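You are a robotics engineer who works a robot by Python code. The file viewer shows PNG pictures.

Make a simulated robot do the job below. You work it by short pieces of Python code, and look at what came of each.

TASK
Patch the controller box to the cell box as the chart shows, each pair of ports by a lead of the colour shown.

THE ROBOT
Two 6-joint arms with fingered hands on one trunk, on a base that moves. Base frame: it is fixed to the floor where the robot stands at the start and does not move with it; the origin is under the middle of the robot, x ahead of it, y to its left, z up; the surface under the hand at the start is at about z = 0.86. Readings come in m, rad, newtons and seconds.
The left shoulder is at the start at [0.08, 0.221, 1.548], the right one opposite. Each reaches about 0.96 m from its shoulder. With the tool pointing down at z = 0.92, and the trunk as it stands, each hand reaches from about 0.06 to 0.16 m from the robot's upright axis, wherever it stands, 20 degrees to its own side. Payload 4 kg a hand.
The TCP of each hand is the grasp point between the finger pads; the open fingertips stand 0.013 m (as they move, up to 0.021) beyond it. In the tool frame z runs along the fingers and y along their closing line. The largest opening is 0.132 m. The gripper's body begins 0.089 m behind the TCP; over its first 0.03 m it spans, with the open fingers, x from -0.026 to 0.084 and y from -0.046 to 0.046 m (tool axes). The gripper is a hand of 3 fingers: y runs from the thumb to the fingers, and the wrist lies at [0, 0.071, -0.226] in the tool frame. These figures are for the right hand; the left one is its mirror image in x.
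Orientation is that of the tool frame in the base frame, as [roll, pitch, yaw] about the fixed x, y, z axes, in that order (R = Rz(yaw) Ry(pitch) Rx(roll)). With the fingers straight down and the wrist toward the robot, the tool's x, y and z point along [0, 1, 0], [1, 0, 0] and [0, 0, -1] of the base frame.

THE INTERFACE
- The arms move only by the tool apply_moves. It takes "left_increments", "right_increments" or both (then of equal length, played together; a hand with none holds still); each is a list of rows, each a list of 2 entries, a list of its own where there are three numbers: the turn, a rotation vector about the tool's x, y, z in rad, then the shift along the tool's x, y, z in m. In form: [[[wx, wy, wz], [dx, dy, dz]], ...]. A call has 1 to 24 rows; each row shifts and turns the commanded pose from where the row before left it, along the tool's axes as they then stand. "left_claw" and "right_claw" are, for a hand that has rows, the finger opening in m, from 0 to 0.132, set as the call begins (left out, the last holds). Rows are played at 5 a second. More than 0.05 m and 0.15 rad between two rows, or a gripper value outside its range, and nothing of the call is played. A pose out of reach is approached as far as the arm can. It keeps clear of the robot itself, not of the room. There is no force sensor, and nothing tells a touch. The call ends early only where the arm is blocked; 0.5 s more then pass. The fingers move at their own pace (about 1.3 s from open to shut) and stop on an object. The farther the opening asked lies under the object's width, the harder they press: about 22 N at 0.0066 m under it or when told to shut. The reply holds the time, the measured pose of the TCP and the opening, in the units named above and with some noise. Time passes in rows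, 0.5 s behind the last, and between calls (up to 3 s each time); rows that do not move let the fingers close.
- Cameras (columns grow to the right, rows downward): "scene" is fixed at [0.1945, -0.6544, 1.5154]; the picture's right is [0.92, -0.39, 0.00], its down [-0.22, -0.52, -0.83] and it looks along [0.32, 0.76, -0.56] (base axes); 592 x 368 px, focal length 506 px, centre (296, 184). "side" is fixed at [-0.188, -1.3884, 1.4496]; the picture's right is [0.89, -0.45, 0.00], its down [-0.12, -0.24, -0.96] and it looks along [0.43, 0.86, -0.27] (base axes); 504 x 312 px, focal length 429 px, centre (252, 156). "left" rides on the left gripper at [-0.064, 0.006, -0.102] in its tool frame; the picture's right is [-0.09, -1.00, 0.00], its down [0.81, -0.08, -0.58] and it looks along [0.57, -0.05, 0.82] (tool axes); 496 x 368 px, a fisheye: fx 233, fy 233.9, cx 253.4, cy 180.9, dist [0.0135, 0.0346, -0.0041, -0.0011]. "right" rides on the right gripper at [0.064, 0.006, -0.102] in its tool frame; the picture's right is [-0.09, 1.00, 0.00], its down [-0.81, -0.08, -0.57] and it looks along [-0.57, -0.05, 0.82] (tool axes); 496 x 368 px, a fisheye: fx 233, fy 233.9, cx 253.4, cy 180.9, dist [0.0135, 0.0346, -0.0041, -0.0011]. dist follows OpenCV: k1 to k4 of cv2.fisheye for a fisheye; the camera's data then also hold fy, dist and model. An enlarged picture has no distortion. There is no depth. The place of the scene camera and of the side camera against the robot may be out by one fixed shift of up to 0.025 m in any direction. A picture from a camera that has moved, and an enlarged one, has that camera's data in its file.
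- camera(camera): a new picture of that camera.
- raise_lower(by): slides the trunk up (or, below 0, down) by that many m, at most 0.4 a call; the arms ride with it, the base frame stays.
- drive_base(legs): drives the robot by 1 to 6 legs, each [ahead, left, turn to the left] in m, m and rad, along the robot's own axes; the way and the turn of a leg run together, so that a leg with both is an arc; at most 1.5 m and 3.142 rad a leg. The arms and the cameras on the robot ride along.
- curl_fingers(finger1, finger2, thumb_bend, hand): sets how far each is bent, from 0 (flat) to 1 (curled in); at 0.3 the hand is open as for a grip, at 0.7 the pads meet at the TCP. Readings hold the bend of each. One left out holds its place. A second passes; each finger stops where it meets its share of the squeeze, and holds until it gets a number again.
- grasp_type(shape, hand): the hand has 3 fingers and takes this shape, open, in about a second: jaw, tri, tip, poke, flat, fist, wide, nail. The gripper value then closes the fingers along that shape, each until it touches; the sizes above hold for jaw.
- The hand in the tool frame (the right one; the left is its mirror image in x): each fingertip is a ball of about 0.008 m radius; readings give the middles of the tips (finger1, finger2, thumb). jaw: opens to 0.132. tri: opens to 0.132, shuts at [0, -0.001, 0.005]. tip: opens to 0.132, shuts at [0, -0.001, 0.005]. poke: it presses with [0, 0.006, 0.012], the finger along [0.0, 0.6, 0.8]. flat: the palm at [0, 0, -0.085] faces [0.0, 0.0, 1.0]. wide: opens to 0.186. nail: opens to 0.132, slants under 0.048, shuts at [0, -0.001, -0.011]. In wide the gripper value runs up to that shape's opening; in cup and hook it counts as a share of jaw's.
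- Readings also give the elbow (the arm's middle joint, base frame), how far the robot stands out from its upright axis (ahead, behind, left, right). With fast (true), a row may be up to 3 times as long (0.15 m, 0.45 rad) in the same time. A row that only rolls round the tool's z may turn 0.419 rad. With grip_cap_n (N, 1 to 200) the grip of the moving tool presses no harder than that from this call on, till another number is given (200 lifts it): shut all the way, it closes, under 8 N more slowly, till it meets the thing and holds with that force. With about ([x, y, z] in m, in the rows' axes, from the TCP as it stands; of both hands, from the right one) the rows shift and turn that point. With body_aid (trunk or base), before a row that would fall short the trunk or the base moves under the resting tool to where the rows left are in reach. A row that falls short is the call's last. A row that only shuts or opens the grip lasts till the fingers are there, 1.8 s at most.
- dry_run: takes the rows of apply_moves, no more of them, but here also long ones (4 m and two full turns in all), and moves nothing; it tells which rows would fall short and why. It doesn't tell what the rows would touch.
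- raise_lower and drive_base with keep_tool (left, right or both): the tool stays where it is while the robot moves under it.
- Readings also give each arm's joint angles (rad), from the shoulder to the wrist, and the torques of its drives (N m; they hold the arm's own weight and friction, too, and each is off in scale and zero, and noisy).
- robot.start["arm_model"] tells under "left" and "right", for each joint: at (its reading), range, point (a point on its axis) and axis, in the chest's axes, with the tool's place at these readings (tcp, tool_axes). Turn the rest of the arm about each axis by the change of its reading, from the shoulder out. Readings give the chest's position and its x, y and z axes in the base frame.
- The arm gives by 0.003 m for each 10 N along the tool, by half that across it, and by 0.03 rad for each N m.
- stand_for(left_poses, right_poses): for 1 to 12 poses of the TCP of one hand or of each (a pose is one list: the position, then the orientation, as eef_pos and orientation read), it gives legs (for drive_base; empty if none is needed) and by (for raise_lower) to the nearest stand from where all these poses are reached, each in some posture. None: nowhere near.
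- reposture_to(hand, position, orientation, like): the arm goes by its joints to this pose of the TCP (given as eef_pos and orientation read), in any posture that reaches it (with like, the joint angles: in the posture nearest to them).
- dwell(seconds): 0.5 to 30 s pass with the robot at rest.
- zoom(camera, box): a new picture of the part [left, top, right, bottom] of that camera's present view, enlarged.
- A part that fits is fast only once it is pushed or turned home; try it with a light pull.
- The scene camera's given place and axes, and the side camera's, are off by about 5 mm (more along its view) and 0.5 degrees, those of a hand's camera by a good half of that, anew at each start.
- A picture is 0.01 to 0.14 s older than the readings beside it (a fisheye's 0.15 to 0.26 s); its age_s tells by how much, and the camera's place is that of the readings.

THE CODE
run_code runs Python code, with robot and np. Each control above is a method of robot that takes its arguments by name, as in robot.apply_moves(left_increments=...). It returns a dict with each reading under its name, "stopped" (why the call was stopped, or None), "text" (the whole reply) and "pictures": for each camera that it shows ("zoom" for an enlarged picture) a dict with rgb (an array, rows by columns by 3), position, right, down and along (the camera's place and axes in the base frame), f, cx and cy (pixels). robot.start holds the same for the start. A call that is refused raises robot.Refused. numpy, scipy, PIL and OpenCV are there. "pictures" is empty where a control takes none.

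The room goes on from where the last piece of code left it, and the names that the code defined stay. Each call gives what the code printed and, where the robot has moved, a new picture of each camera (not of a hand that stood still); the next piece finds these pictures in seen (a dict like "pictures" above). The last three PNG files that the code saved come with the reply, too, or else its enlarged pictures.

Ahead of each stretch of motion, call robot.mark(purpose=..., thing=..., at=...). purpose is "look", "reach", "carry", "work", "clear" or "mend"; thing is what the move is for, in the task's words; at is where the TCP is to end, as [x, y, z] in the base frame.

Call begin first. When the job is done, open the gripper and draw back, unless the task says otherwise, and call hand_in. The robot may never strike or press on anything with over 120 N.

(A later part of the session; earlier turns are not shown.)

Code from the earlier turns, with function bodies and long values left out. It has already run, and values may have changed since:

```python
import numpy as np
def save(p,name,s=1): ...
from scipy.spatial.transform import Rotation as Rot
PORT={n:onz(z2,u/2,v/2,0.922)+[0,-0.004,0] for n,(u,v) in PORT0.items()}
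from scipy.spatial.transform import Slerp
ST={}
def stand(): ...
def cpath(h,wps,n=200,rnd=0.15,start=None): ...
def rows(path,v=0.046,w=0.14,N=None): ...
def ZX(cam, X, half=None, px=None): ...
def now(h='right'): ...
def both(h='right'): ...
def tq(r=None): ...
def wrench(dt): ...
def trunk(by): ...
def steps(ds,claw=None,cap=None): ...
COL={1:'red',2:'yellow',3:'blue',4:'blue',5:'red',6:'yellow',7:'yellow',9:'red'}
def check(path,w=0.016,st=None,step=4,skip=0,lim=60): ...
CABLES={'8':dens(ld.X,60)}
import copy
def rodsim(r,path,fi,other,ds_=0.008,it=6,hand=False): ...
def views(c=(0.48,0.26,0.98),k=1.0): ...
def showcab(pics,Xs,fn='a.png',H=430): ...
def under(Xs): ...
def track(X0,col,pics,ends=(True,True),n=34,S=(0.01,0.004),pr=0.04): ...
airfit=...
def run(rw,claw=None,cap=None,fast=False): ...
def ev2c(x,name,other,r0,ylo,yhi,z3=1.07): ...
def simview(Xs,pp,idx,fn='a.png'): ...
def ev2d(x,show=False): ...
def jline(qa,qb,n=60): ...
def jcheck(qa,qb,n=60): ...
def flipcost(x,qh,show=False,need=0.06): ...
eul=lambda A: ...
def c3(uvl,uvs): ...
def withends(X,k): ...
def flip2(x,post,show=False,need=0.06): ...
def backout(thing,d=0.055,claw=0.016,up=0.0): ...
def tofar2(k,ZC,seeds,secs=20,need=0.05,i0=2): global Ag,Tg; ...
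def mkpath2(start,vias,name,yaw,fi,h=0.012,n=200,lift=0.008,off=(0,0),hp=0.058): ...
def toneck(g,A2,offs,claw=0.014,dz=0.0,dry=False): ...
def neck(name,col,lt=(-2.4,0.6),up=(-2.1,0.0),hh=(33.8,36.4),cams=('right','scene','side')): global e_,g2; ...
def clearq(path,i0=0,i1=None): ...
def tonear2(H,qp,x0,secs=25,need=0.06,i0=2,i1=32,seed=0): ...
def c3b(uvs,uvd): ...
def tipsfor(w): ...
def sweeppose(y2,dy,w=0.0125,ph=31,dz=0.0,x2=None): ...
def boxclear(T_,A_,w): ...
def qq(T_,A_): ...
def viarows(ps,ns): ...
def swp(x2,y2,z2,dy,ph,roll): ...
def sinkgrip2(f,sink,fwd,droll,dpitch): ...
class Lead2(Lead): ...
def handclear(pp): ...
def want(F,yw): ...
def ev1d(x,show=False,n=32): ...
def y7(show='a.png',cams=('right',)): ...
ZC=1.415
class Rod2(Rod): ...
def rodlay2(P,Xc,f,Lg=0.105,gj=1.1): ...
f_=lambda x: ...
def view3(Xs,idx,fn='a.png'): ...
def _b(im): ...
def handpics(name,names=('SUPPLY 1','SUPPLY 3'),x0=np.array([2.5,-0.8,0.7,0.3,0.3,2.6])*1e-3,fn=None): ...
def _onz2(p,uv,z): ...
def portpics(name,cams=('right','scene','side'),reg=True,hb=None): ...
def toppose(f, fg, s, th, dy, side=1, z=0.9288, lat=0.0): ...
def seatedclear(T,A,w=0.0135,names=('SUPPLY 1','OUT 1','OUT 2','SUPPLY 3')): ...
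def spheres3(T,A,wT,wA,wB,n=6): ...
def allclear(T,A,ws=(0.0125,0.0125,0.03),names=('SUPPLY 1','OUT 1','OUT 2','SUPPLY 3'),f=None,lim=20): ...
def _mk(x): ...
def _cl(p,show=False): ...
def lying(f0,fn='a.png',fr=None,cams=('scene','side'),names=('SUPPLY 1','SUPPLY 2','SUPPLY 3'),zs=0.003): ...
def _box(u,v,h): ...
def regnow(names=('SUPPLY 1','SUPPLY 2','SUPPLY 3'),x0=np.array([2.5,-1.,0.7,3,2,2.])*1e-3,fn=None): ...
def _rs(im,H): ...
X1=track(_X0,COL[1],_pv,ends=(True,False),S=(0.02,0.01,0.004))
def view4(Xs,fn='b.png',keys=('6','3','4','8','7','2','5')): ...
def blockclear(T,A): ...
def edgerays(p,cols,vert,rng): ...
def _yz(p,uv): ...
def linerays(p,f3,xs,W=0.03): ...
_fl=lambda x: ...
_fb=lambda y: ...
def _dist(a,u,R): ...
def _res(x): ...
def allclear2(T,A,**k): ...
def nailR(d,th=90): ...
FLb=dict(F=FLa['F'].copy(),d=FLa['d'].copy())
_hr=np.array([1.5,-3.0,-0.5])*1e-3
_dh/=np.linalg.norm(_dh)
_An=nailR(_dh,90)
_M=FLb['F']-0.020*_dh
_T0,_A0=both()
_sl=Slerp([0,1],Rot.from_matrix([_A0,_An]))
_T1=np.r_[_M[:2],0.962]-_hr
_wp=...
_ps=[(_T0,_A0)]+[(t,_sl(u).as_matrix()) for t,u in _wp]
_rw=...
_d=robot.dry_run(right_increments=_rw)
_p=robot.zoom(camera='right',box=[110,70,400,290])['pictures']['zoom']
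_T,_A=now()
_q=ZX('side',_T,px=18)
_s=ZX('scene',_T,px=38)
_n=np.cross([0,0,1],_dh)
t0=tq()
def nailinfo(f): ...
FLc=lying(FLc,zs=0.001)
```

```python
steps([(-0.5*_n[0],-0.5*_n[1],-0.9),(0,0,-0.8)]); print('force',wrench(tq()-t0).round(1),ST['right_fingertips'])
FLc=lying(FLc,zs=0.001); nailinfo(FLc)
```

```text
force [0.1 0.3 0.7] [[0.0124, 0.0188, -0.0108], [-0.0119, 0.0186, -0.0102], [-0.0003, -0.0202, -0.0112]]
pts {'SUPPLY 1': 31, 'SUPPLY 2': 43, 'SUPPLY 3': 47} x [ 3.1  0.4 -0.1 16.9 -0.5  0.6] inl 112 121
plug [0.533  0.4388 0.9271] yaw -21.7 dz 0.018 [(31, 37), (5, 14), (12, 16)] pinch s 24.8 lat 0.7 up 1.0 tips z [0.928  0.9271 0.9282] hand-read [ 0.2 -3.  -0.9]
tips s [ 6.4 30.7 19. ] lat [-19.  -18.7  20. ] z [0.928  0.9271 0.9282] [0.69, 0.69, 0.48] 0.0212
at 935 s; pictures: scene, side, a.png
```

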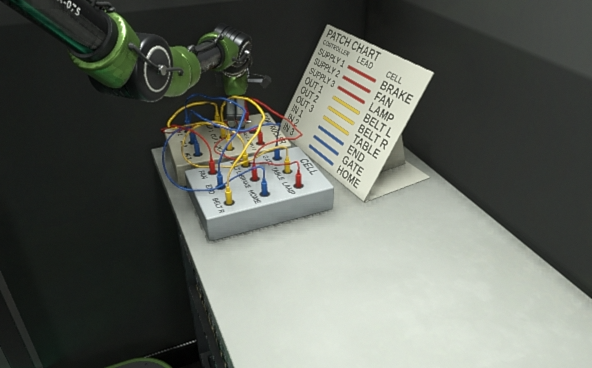

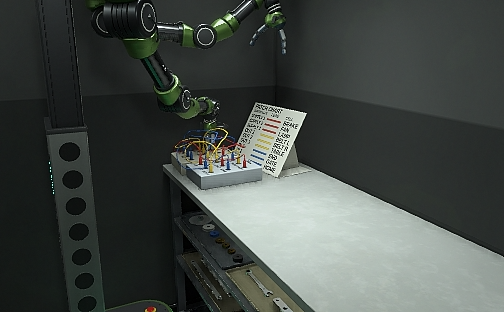

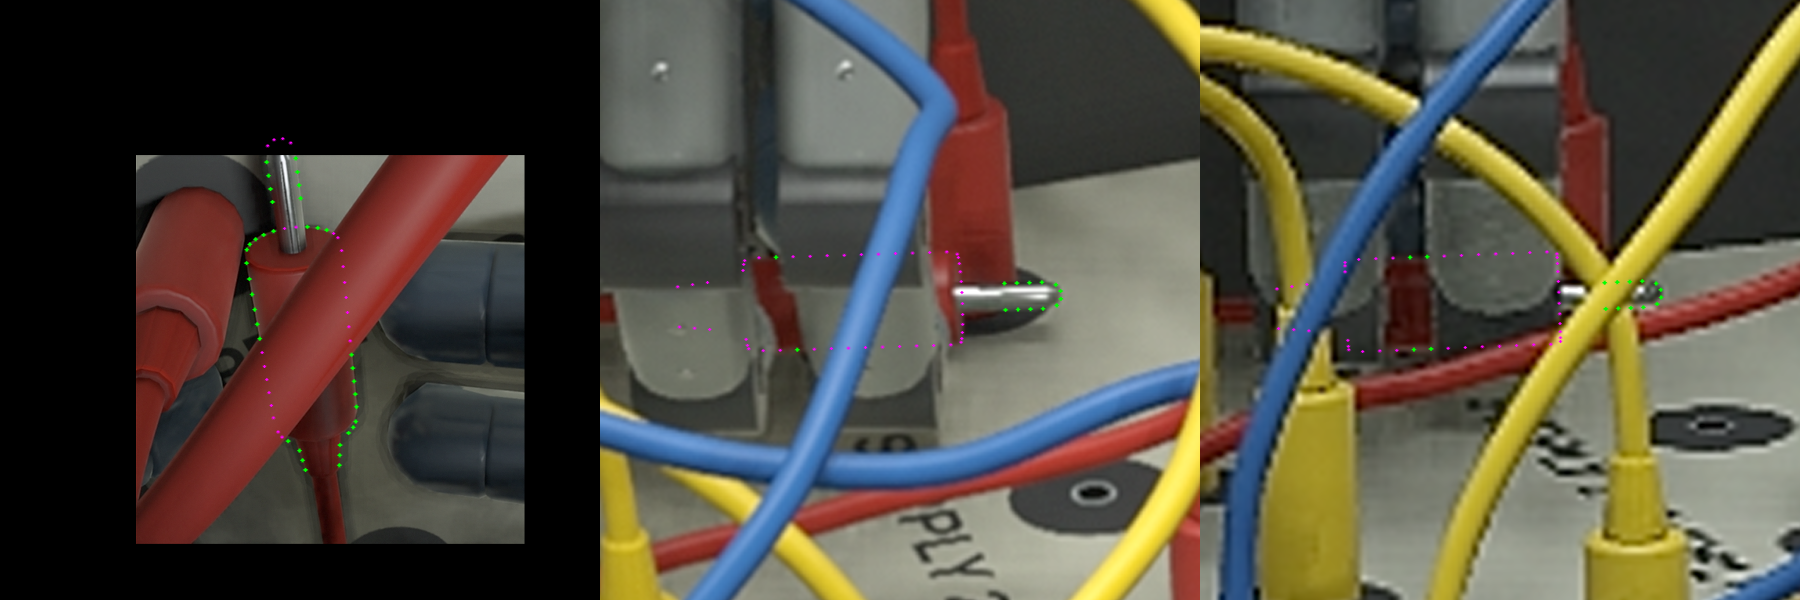

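```python
steps([(0,0,-0.8),(0,0,-0.8)]); print('force',wrench(tq()-t0).round(1),ST['right_fingertips'])
FLc=lying(FLc,zs=0.001); nailinfo(FLc)
```

```text
force [0.7 1.1 2.1] [[0.0124, 0.0188, -0.0108], [-0.0119, 0.0186, -0.0102], [0.0001, -0.0195, -0.0135]]
pts {'SUPPLY 1': 31, 'SUPPLY 2': 43, 'SUPPLY 3': 47} x [ 3.   0.3 -0.4 15.8  0.4 -1. ] inl 112 121
plug [0.533  0.4389 0.9269] yaw -21.6 dz 0.008 [(30, 37), (8, 14), (11, 14)] pinch s 24.8 lat 0.4 up 1.1 tips z [0.9269 0.926  0.9295] hand-read [ 0.6 -3.  -1.3]
tips s [ 6.5 30.8 18.7] lat [-19.  -18.7  19.4] z [0.9269 0.926  0.9295] [0.69, 0.69, 0.48] 0.0225
at 936 s; pictures: scene, side, a.png
```

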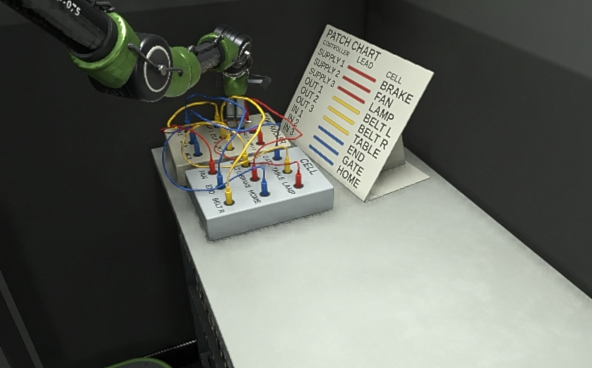

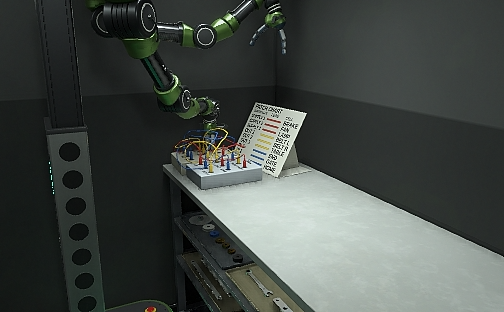

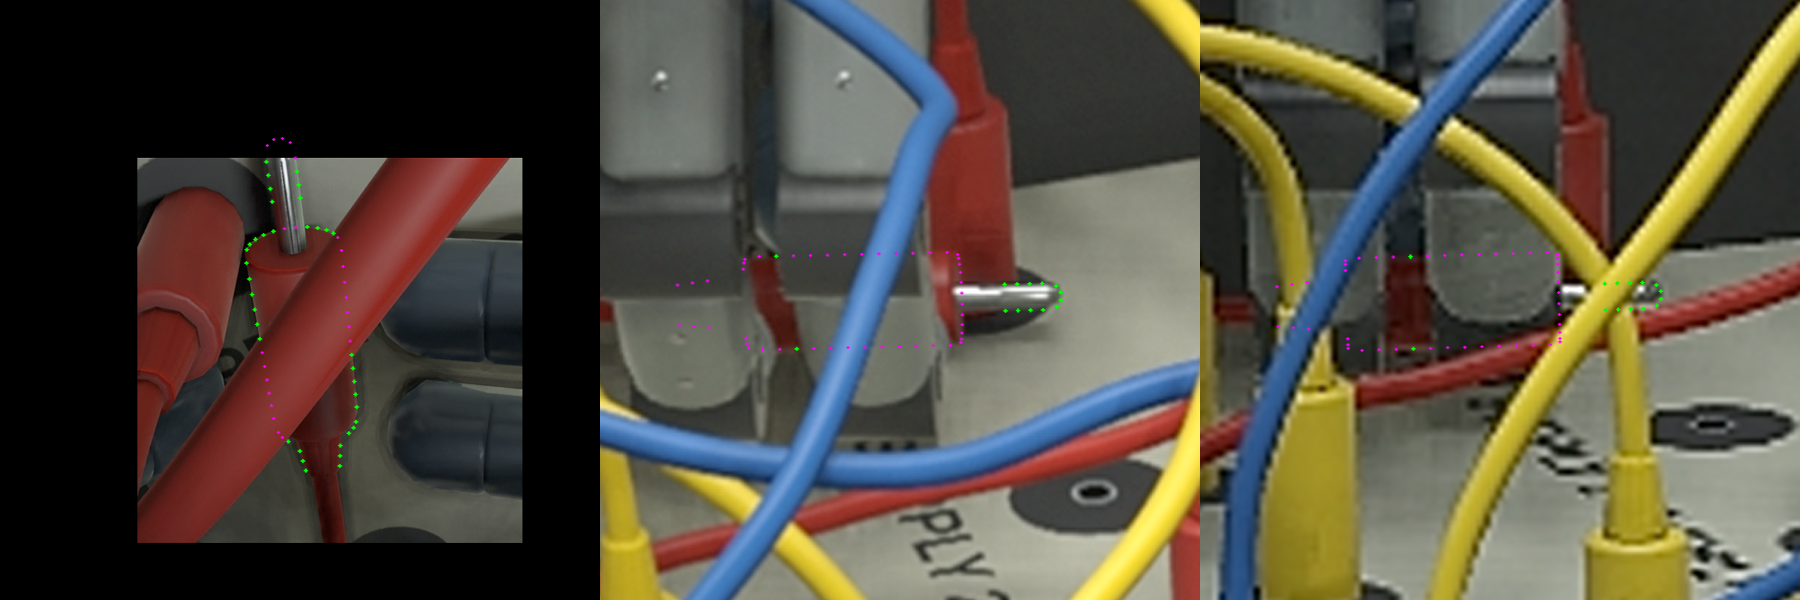

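```python
steps([(0,0,-1.0)]); print('force',wrench(tq()-t0).round(1),ST['right_fingertips'])
run([[[0,0,0],[0,0,0]]],claw=0.0,cap=5); print('force',wrench(tq()-t0).round(1),ST['right_fingertips'],ST['right_gripper_width'])
FLd=lying(FLc,zs=0.003); nailinfo(FLd)
```

```text
force [0.3 0.5 4.3] [[0.0124, 0.0188, -0.0108], [-0.0119, 0.0186, -0.0102], [0.0001, -0.0195, -0.0135]]
force [0.5 1.9 2.6] [[0.0115, 0.0117, -0.01], [-0.0118, 0.0106, -0.0114], [0.0006, -0.0125, -0.0128]] 0.0095
pts {'SUPPLY 1': 28, 'SUPPLY 2': 44, 'SUPPLY 3': 47} x [ 2.7  0.4 -0.  17.2  0.3 -1.5] inl 107 119
plug [0.5328 0.4398 0.9263] yaw -24.7 dz -0.006 [(26, 31), (9, 17), (10, 15)] pinch s 24.4 lat -0.9 up 0.8 tips z [0.9253 0.9265 0.928 ] hand-read [ 0.7 -2.6 -1.5]
tips s [ 6.7 30.  18.8] lat [-12.7 -12.8  10.9] z [0.9253 0.9265 0.928 ] [0.73, 0.73, 0.54] 0.0095
at 938 s; pictures: scene, right, side, a.png
```

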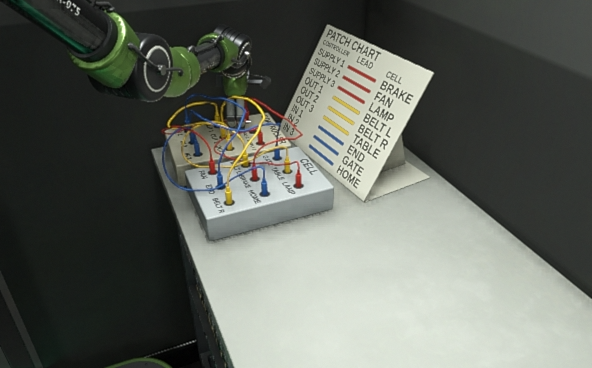

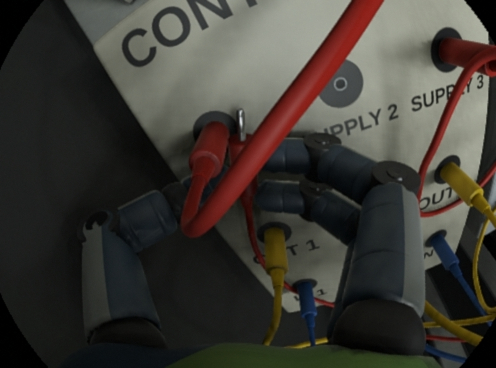

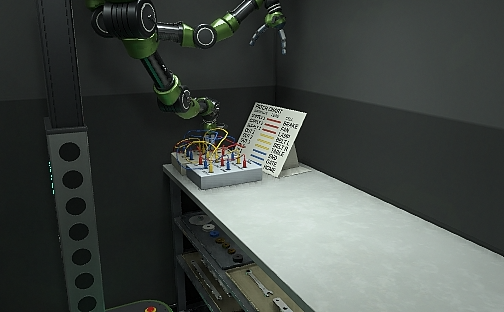

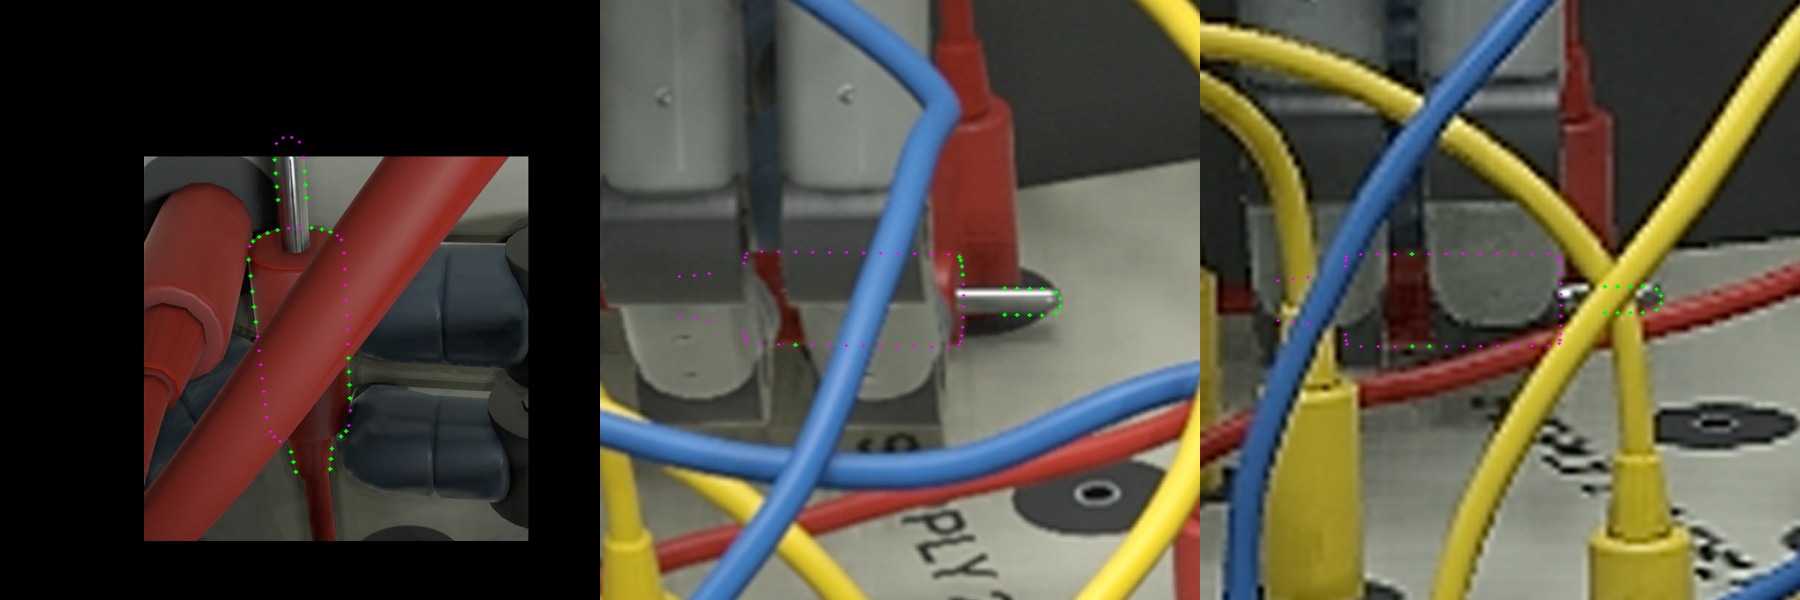

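```python
robot.mark(purpose='mend',thing='red plug that fell out of SUPPLY 2, to the open bench for a new grip',at=[0.60,-0.03,0.865])
_v=-_dh*1.0
steps([(0,0,3),(-0.7*_n[0],-0.7*_n[1],5),(2*_v[0]-0.7*_n[0],2*_v[1]-0.7*_n[1],8),(4*_v[0],4*_v[1],8),(4*_v[0],4*_v[1],8)]); print(ST['right_fingertips'],ST['right_gripper_width'])
FLe=lying(dict(F=FLd['F']+0.010*_v-0.0014*_n+[0,0,0.028],d=FLd['d']),zs=0.1); nailinfo(FLe)
```

```text
[[0.0122, 0.0111, -0.0118], [-0.0118, 0.0106, -0.0114], [0.0006, -0.0125, -0.0128]] 0.0084
pts {'SUPPLY 1': 36, 'SUPPLY 2': 60, 'SUPPLY 3': 38} x [ 2.5 -0.9  1.7 12.5  0.   3.8] inl 122 134
plug [0.5237 0.4422 0.9573] yaw -20.9 dz 0.037 [(29, 35), (8, 14), (13, 16)] pinch s 25.1 lat -0.8 up 0.6 tips z [0.9568 0.9562 0.9577] hand-read [-0.2 -2.8 -3.8]
tips s [ 7.5 31.5 18.7] lat [-13.1 -12.2  10.7] z [0.9568 0.9562 0.9577] [0.73, 0.73, 0.54] 0.0084
at 940 s; pictures: scene, right, side, a.png
```

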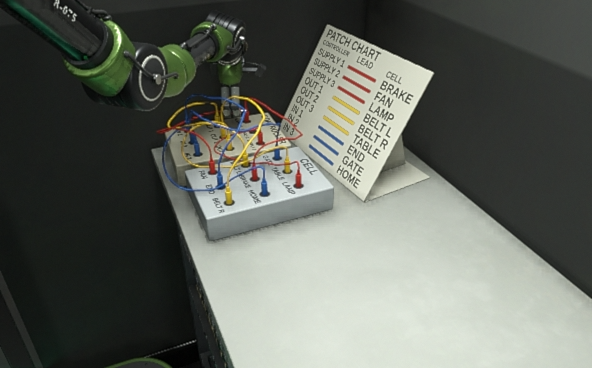

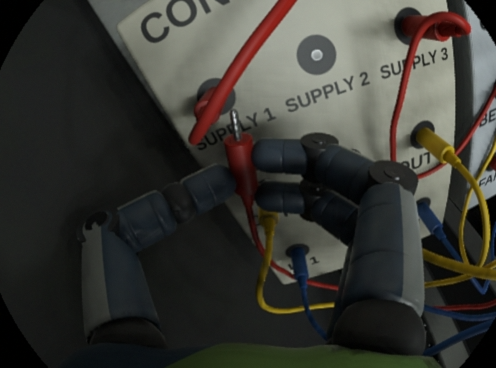

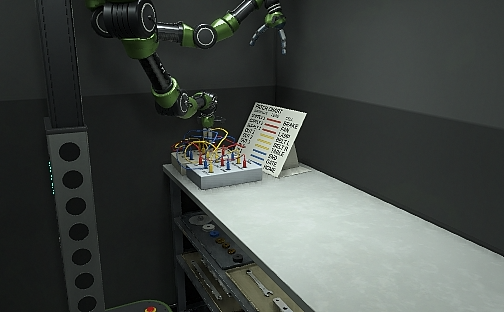

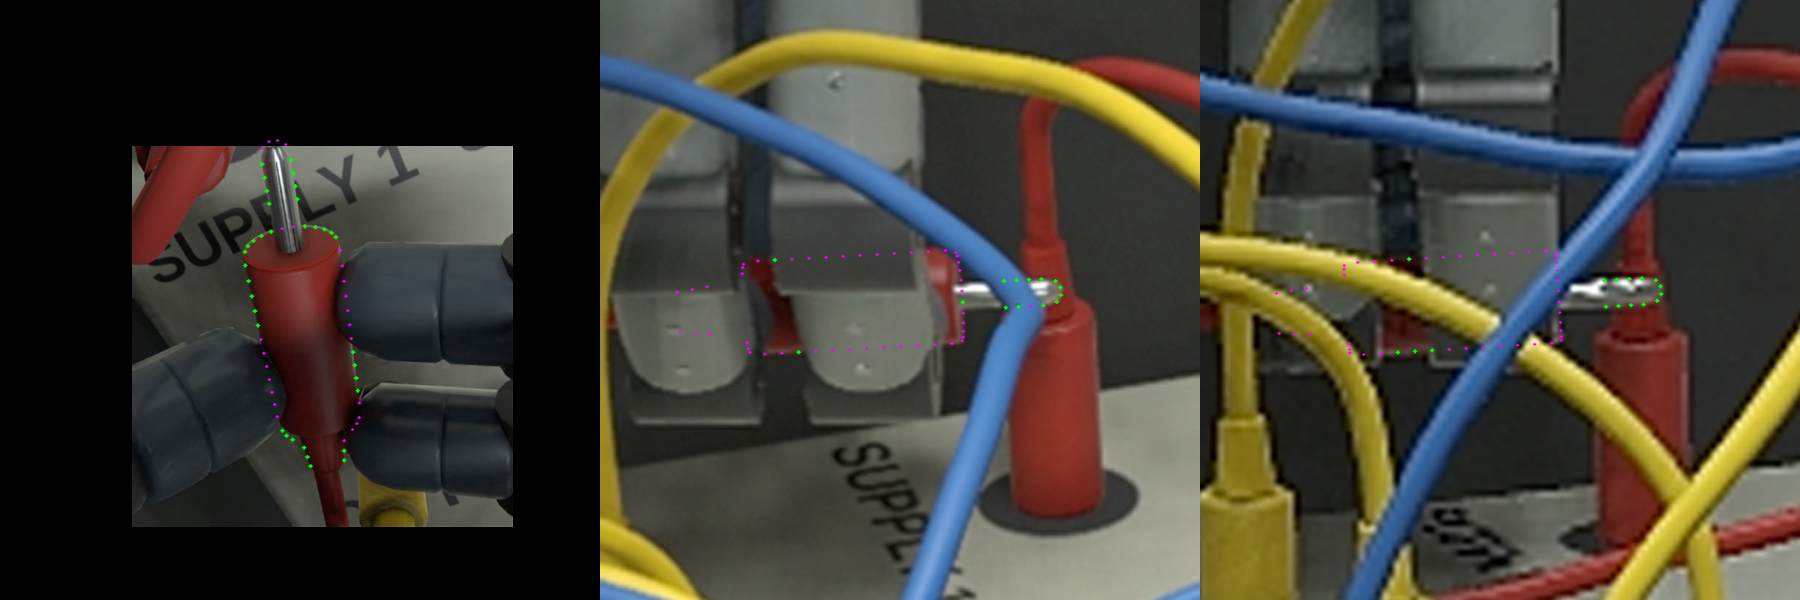

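```python
Th,Ah=FLe['hand']; fi=dict(F=Ah.T@(FLe['F']-Th),d=Ah.T@FLe['d']); print(fi)
_pv=views(c=(0.42,0.38,0.97),k=0.9)
_X0=X1.copy(); _w=np.clip((np.arange(34)-20)/13,0,1)[:,None]; _X0+=_w*(FLe['F']-0.039*FLe['d']-X1[-1])
X1=track(_X0,COL[1],_pv,ends=(True,False),S=(0.02,0.01,0.004)); CABLES['6']=track(CABLES['6'],COL[6],_pv)
showcab(_pv,[X1,CABLES['6']],H=440)
r0=rodlay2(PORT['FAN'],X1[1:-1],FLe)
def npose(F,yaw,th,roll=0):
    d=np.array([np.cos(np.radians(yaw)),np.sin(np.radians(yaw)),0]); A=nailR(d,th); A=A@Rot.from_rotvec([np.radians(roll),0,0]).as_matrix(); return np.array(F)-A@fi['F'],A
start=(Th,Ah)
def npath(x,n=26): return cpath('right',[npose(v[:3],*v[3:]) for v in x.reshape(-1,6)]+[npose([0.618,-0.041,0.895],-31,90),npose([0.618,-0.041,0.872],-31,90)],start=start,n=n,rnd=0.12)
xn=np.array([0.50,0.46,1.02,-25,100,0, 0.51,0.43,1.10,-25,115,0, 0.57,0.27,1.15,-15,115,0, 0.59,0.07,1.10,-30,105,0, 0.61,-0.03,0.98,-31,95,0.])
pp=npath(xn); _r=copy.deepcopy(r0); _m,Xs=rodsim(_r,pp,fi,PORT['FAN'])
for nm,rw_ in zip(('Mp','My','cl','Tw','un'),list(_m.T)+[under(Xs)]): print('',nm,rw_.round(0).astype(int))
print(check(npath(xn,100),w=0.02,step=2,lim=40))
view4([Xs[i] for i in range(0,14,1)],'b.png'); view3(Xs,list(range(0,26,3))+[25],'c.png')
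```

```text
{'F': array([ 0.0194, -0.0022, -0.0123]), 'd': array([ 0.9994, -0.0179, -0.0289])}
 Mp [ 11  13  14  15  16  16  16  15  15  13  11   9   7   6   5   7  19  18  15  10   6   3  -2  -7 -20 -28]
 My [  6   7   8   9   9   9   8   6   5   4   2   1   0  -1  -2  -3   2   2  -1  -3  -5  -7  -9 -11 -20 -24]
 cl [37 36 36 36 35 35 36 36 37 37 38 38 39 39 40 40 38 38 39 40 41 41 42 42 44 44]
 Tw [   0  -14  -29  -42  -56  -68  -74  -80  -88  -99 -112 -123 -132 -142 -154 -161 -111 -111 -125 -145 -162 -180 -194 -204 -213 -220]
 un [48 12 10  9  9  8  5  2  0  0  0  0  0  0  0  1 30 29 28 26 23 18 23 33 36 35]
margin (0.11, 20, 6) body 0.24 dq 0.06 rows 20 qend [ 0.08  0.3   1.2   0.66 -1.23  1.89] {'ctrl': (10, 'A0', 0), 'table': (-8, 'T0', 99), 'left': (12, 'T2', 8), 'leftarm': (32, 'fore', 20), 'cab9': (31, 'B2', 0), 'cab6': (9, 'A0', 4), 'cab5': (15, 'cam', 0), 'cab3': (37, 'A2', 6), 'cab2': (12, 'A2', 0)}
at 940 s; pictures: a.png, b.png, c.png
```

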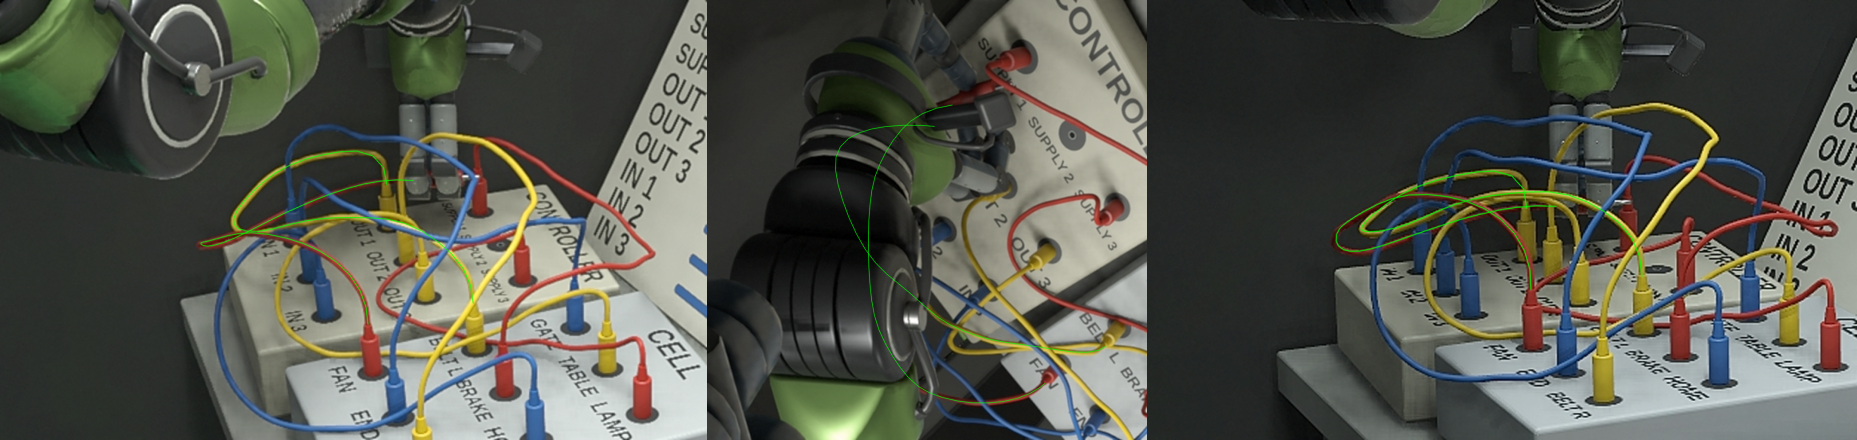

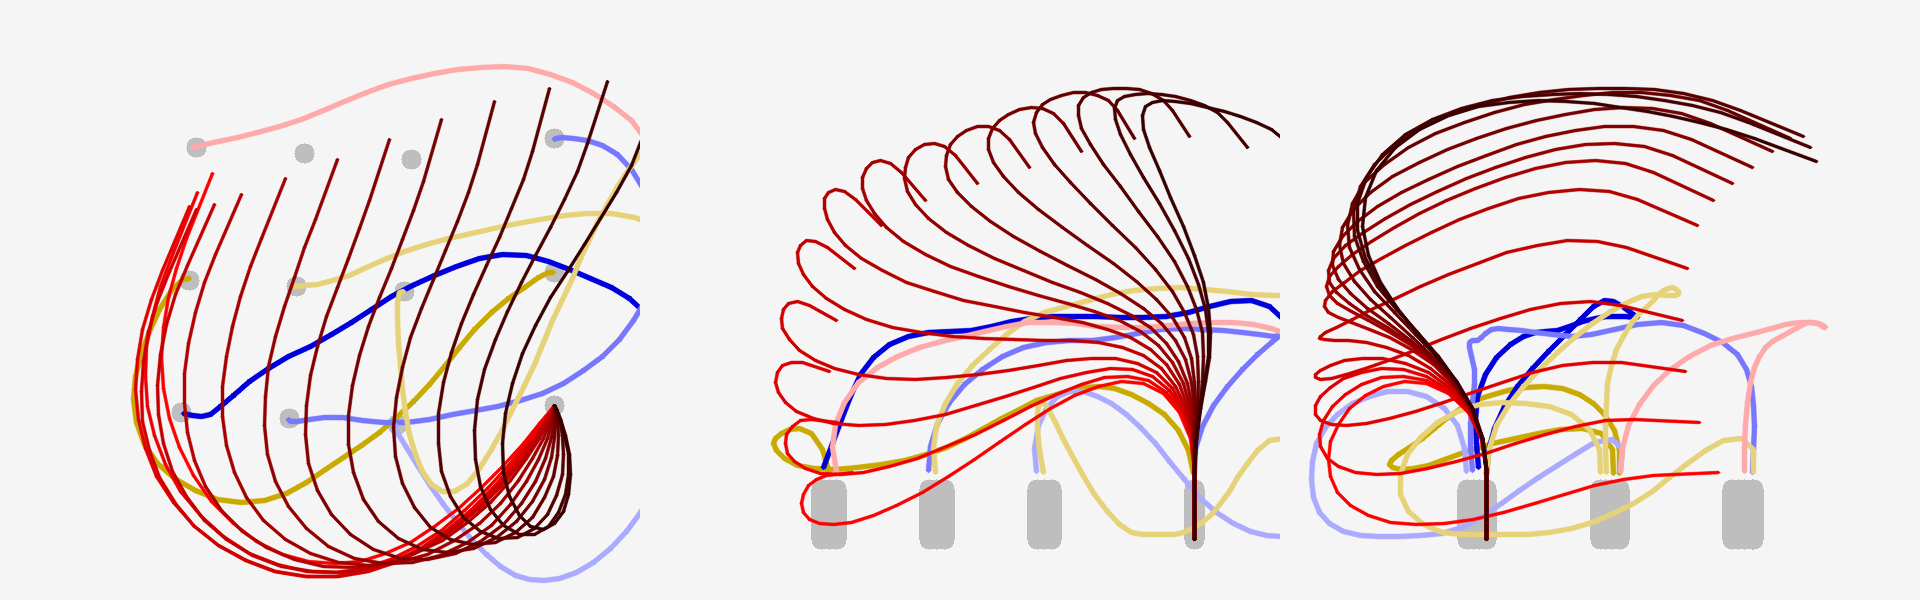

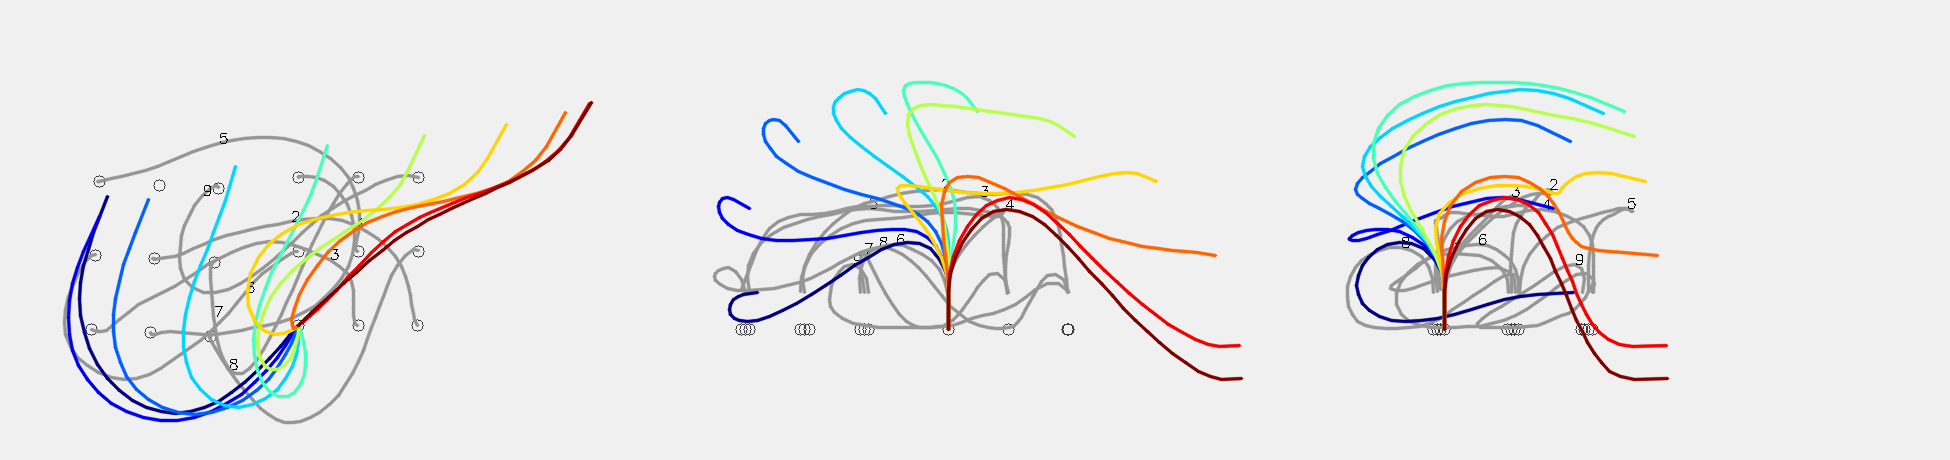

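```python
def trial(x,fn=None,n=30,show=True):
    pp=npath(x,n); r=copy.deepcopy(r0); m,Xs=rodsim(r,pp,fi,PORT['FAN'])
    if show:
        for nm,rw_ in zip(('Mp','My','Tw','un'),[m[:,0],m[:,1],m[:,3],under(Xs)]): print('',nm,rw_.round(0).astype(int))
        print(check(npath(x,100)[:-6],w=0.02,step=2,lim=40))
    if fn: view3(Xs,list(range(0,n,3))+[n-1],fn)
    return m,Xs
xa=np.array([0.50,0.46,1.02,-25,100,0, 0.505,0.42,1.10,-20,113,0, 0.51,0.27,1.14,-15,112,0, 0.49,0.12,1.11,-25,100,0, 0.51,0.02,1.00,-31,90,0, 0.57,-0.025,0.93,-31,90,0.])
_m,Xs=trial(xa,'a.png')
xb=np.array([0.50,0.46,1.02,-25,100,0, 0.505,0.42,1.10,-20,113,0, 0.50,0.27,1.13,-10,110,0, 0.48,0.12,1.09,-10,95,0, 0.50,0.02,0.98,-20,88,0, 0.57,-0.025,0.92,-31,90,0.])
_m,Xs=trial(xb,'b.png')
```

```text
Mp [11 12 13 14 15 16 16 16 15 14 12 11  8  6  4  2  3  6  3  0  1  0 -5 -6 -3  1  2  3  2 -1]
 My [ 6  7  8  8  8  8  8  7  6  5  4  3  2  2  2  3  6 10  9  8  9  9  7  7  8  9  9  7  5  1]
 Tw [   0  -12  -24  -35  -44  -54  -63  -67  -69  -73  -80  -87  -91  -91  -88  -81  -67  -43  -52  -61  -84 -105 -123 -154 -188 -214 -238 -257 -273 -286]
 un [48 16 10  9  7  5  3  0  0  0  0  0  0  0  0  1  7 23 22 21 35 46 45 41 37 39 41 44 44 42]
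margin (0.17, 10, 6) body 0.15 dq 0.07 rows 18 qend [ 0.07  0.23  1.42  0.63 -1.33  1.99] {'ctrl': (10, 'A0', 0), 'table': (24, 'A0', 93), 'left': (12, 'T2', 8), 'leftarm': (28, 'fore', 22), 'cab9': (31, 'B2', 0), 'cab6': (9, 'A0', 4), 'cab5': (15, 'cam', 0), 'cab3': (37, 'A2', 6), 'cab2': (12, 'A2', 0)}
 Mp [11 12 13 14 15 16 16 16 15 14 12 10  7  5  3  4  6  5  2  2  1 -3 -5 -6 -4 -1  2  4  4  1]
 My [6 7 8 8 8 8 8 7 5 4 3 2 2 2 3 6 8 8 7 8 8 7 7 8 9 9 9 8 6 3]
 Tw [   0  -12  -24  -35  -44  -54  -62  -65  -65  -67  -70  -75  -76  -72  -61  -43  -30  -42  -53  -71  -90 -107 -131 -161 -193 -224 -249 -263 -278 -286]
 un [48 16 10  9  7  5  3  0  0  0  0  0  0  0  2  9 22 20 19 29 43 44 43 41 39 35 33 43 45 47]
margin (0.15, 56, 5) body 0.14 dq 0.07 rows 18 qend [ 0.07  0.22  1.42  0.63 -1.32  1.99] {'ctrl': (10, 'A0', 0), 'table': (21, 'A0', 93), 'left': (12, 'T2', 8), 'leftarm': (28, 'wrist', 22), 'cab9': (31, 'B2', 0), 'cab6': (9, 'A0', 4), 'cab5': (15, 'cam', 0), 'cab3': (37, 'T0', 50), 'cab2': (12, 'A2', 0)}
at 940 s; pictures: a.png, b.png
```

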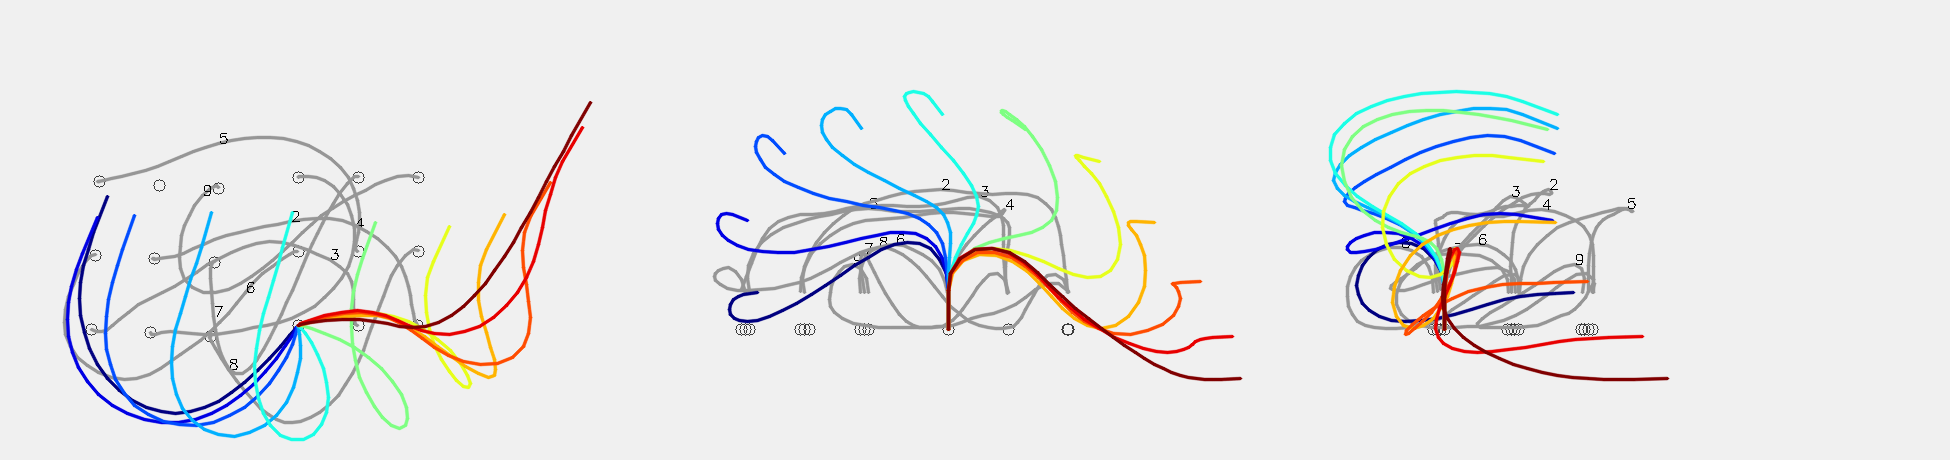

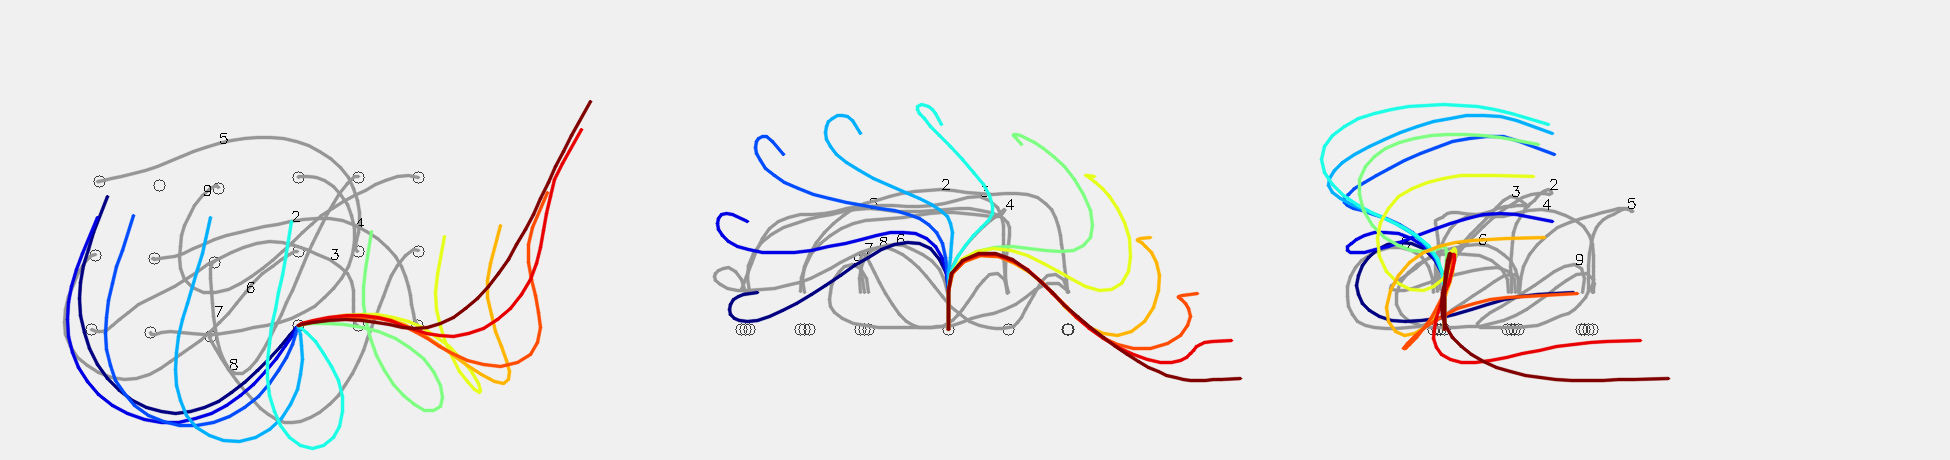

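```python
_DZ=stand()[3]-ZC; print(_DZ)
_wp=[npose(v[:3],*v[3:]) for v in xa.reshape(-1,6)][:5]+[npose([0.575,-0.025,0.97],-31,90),npose([0.618,-0.041,0.873+_DZ],-31,90)]
pp=cpath('right',_wp,start=start,n=200,rnd=0.12); print(check(pp,w=0.02,step=4,lim=30))
_r=copy.deepcopy(r0); _m,Xs=rodsim(_r,pp[::7]+[pp[-1],npose([0.618,-0.041,0.91],-31,90),npose([0.618,-0.041,0.872],-31,90)],fi,PORT['FAN']); print(_m[:,:2].T.round(0)); view3(Xs,list(range(0,len(Xs),3))+[len(Xs)-1],'b.png')
_Ts=np.array([t for t,_ in pp]); j=int(np.argmax(_Ts[:,1]<0.39)); _rw=rows(pp[:j+1],v=0.02,w=0.08); _d=robot.dry_run(right_increments=_rw); assert 'every row is in reach' in _d['text']; print(len(_rw))
run(_rw); print(ST['right_eef_pos'],ST['right_fingertips'])
_q=robot.zoom(camera='side',box=[150,90,260,180])['pictures']['zoom']; save(_rs(_q['rgb'],750),'a.png')
```

```text
0.07739999999999991
margin (0.18, 28, 6) body 0.15 dq 0.07 rows 18 qend [ 0.08  0.29  1.45  0.62 -1.41  2.04] {'ctrl': (10, 'A0', 0), 'left': (14, 'T2', 16), 'leftarm': (28, 'fore', 48), 'cab6': (9, 'A0', 12), 'cab5': (15, 'cam', 0), 'cab2': (12, 'A2', 0)}
[[11. 12. 13. 14. 15. 16. 16. 16. 15. 14. 13. 11.  9.  7.  5.  3.  2.  3.  6.  3. -0.  0.  0. -5. -4. -1.  3.  5.  7.  7.  4. -1.]
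 [ 6.  7.  8.  8.  8.  8.  8.  7.  6.  5.  4.  3.  2.  2.  2.  2.  4.  7.  9.  9.  8.  9.  9.  7.  8.  9.  9.  9.  8.  7.  5.  1.]]
12
[0.485, 0.3896, 1.1104] [[0.0126, 0.0119, -0.0115], [-0.0118, 0.0106, -0.0114], [0.0006, -0.0125, -0.0128]]
at 943 s; pictures: scene, right, side, b.png, a.png
```

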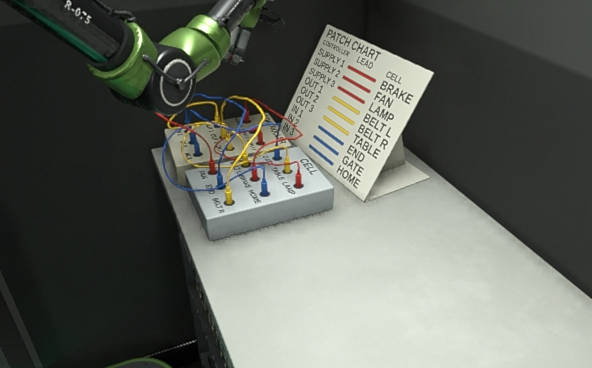

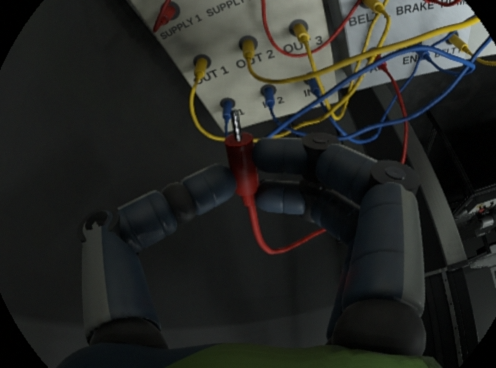

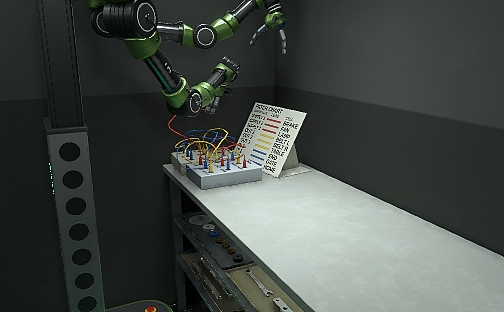

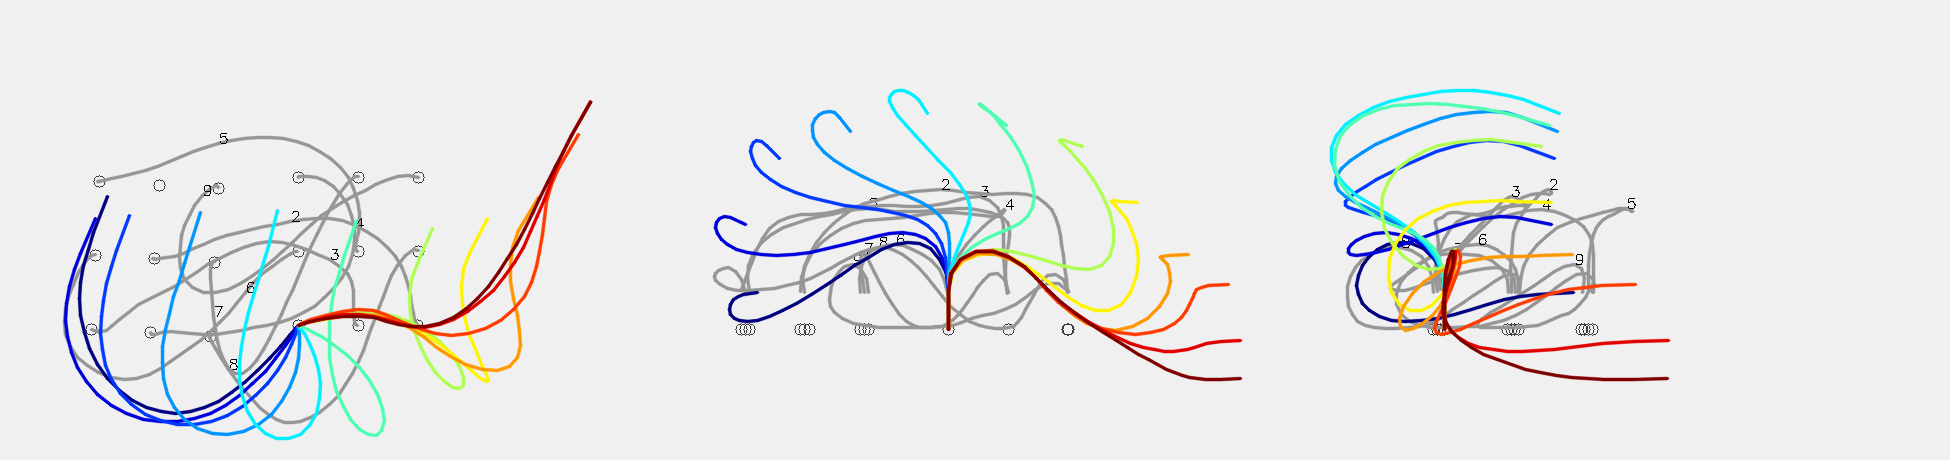

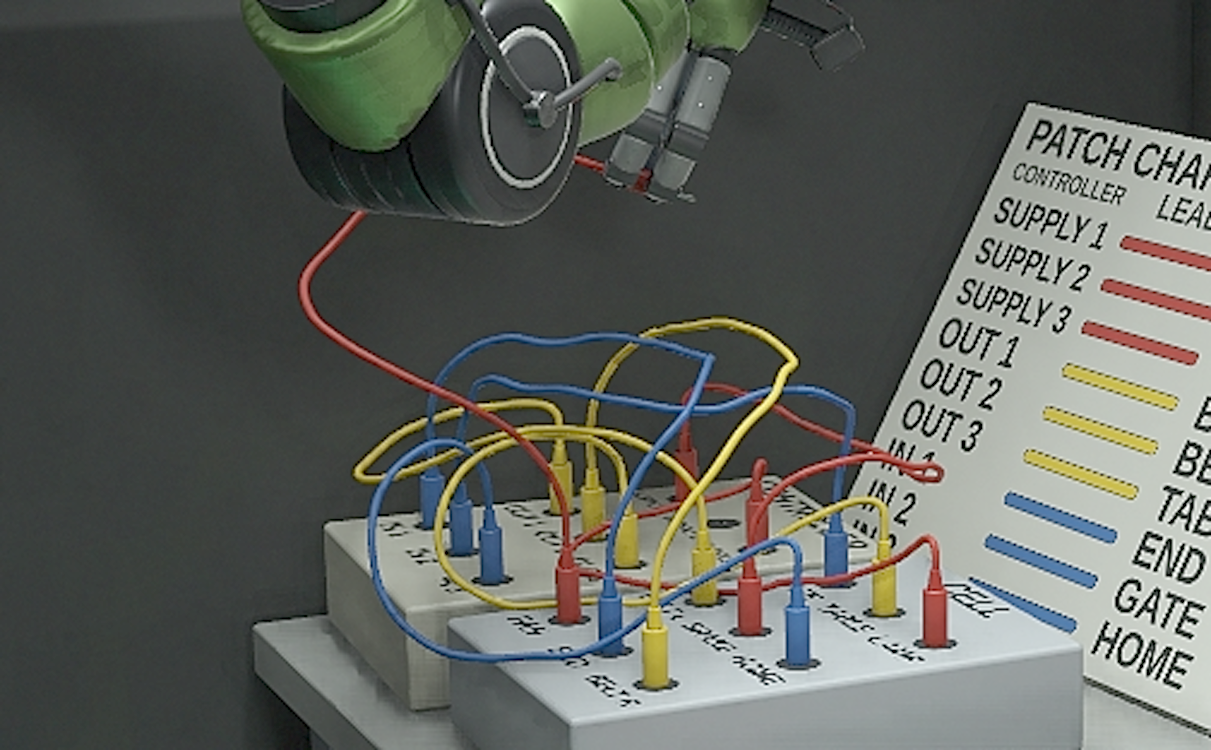

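```python
_rw=rows(pp[j:],v=0.03,w=0.1); print(len(_rw)); assert len(_rw)<=24
_d=robot.dry_run(right_increments=_rw); assert 'every row is in reach' in _d['text']
run(_rw); print(ST['right_eef_pos'],pp[-1][0].round(4),ST['right_fingertips'])
_T,_A=both(); _Fz=(_T+_A@fi['F'])[2]; print('plug z',_Fz)
trunk(max(-_DZ,0.874-_Fz)); print(stand())
_T,_A=now(); FB=airfit(COL[1],dict(F=_T+_A@fi['F'],d=_A@fi['d']),cams=('scene','side'))
```

```text
20
[0.6017, -0.0292, 0.9394] [ 0.6002 -0.0328  0.9381] [[0.0118, 0.0108, -0.0095], [-0.0118, 0.0106, -0.0114], [0.0006, -0.0125, -0.0128]]
plug z 0.9514590411797057
(0.0045, 0.1647, 0.002, 1.4157)
[ 0.619  -0.0395  0.8703] az 152 tilt 91 [(0, 0), (10, 16)] mid barrel in hand [-9.45 -2.71 14.03] lat/up [-26.8  46.1]
at 950 s; pictures: scene, right, left, side, a.png
```

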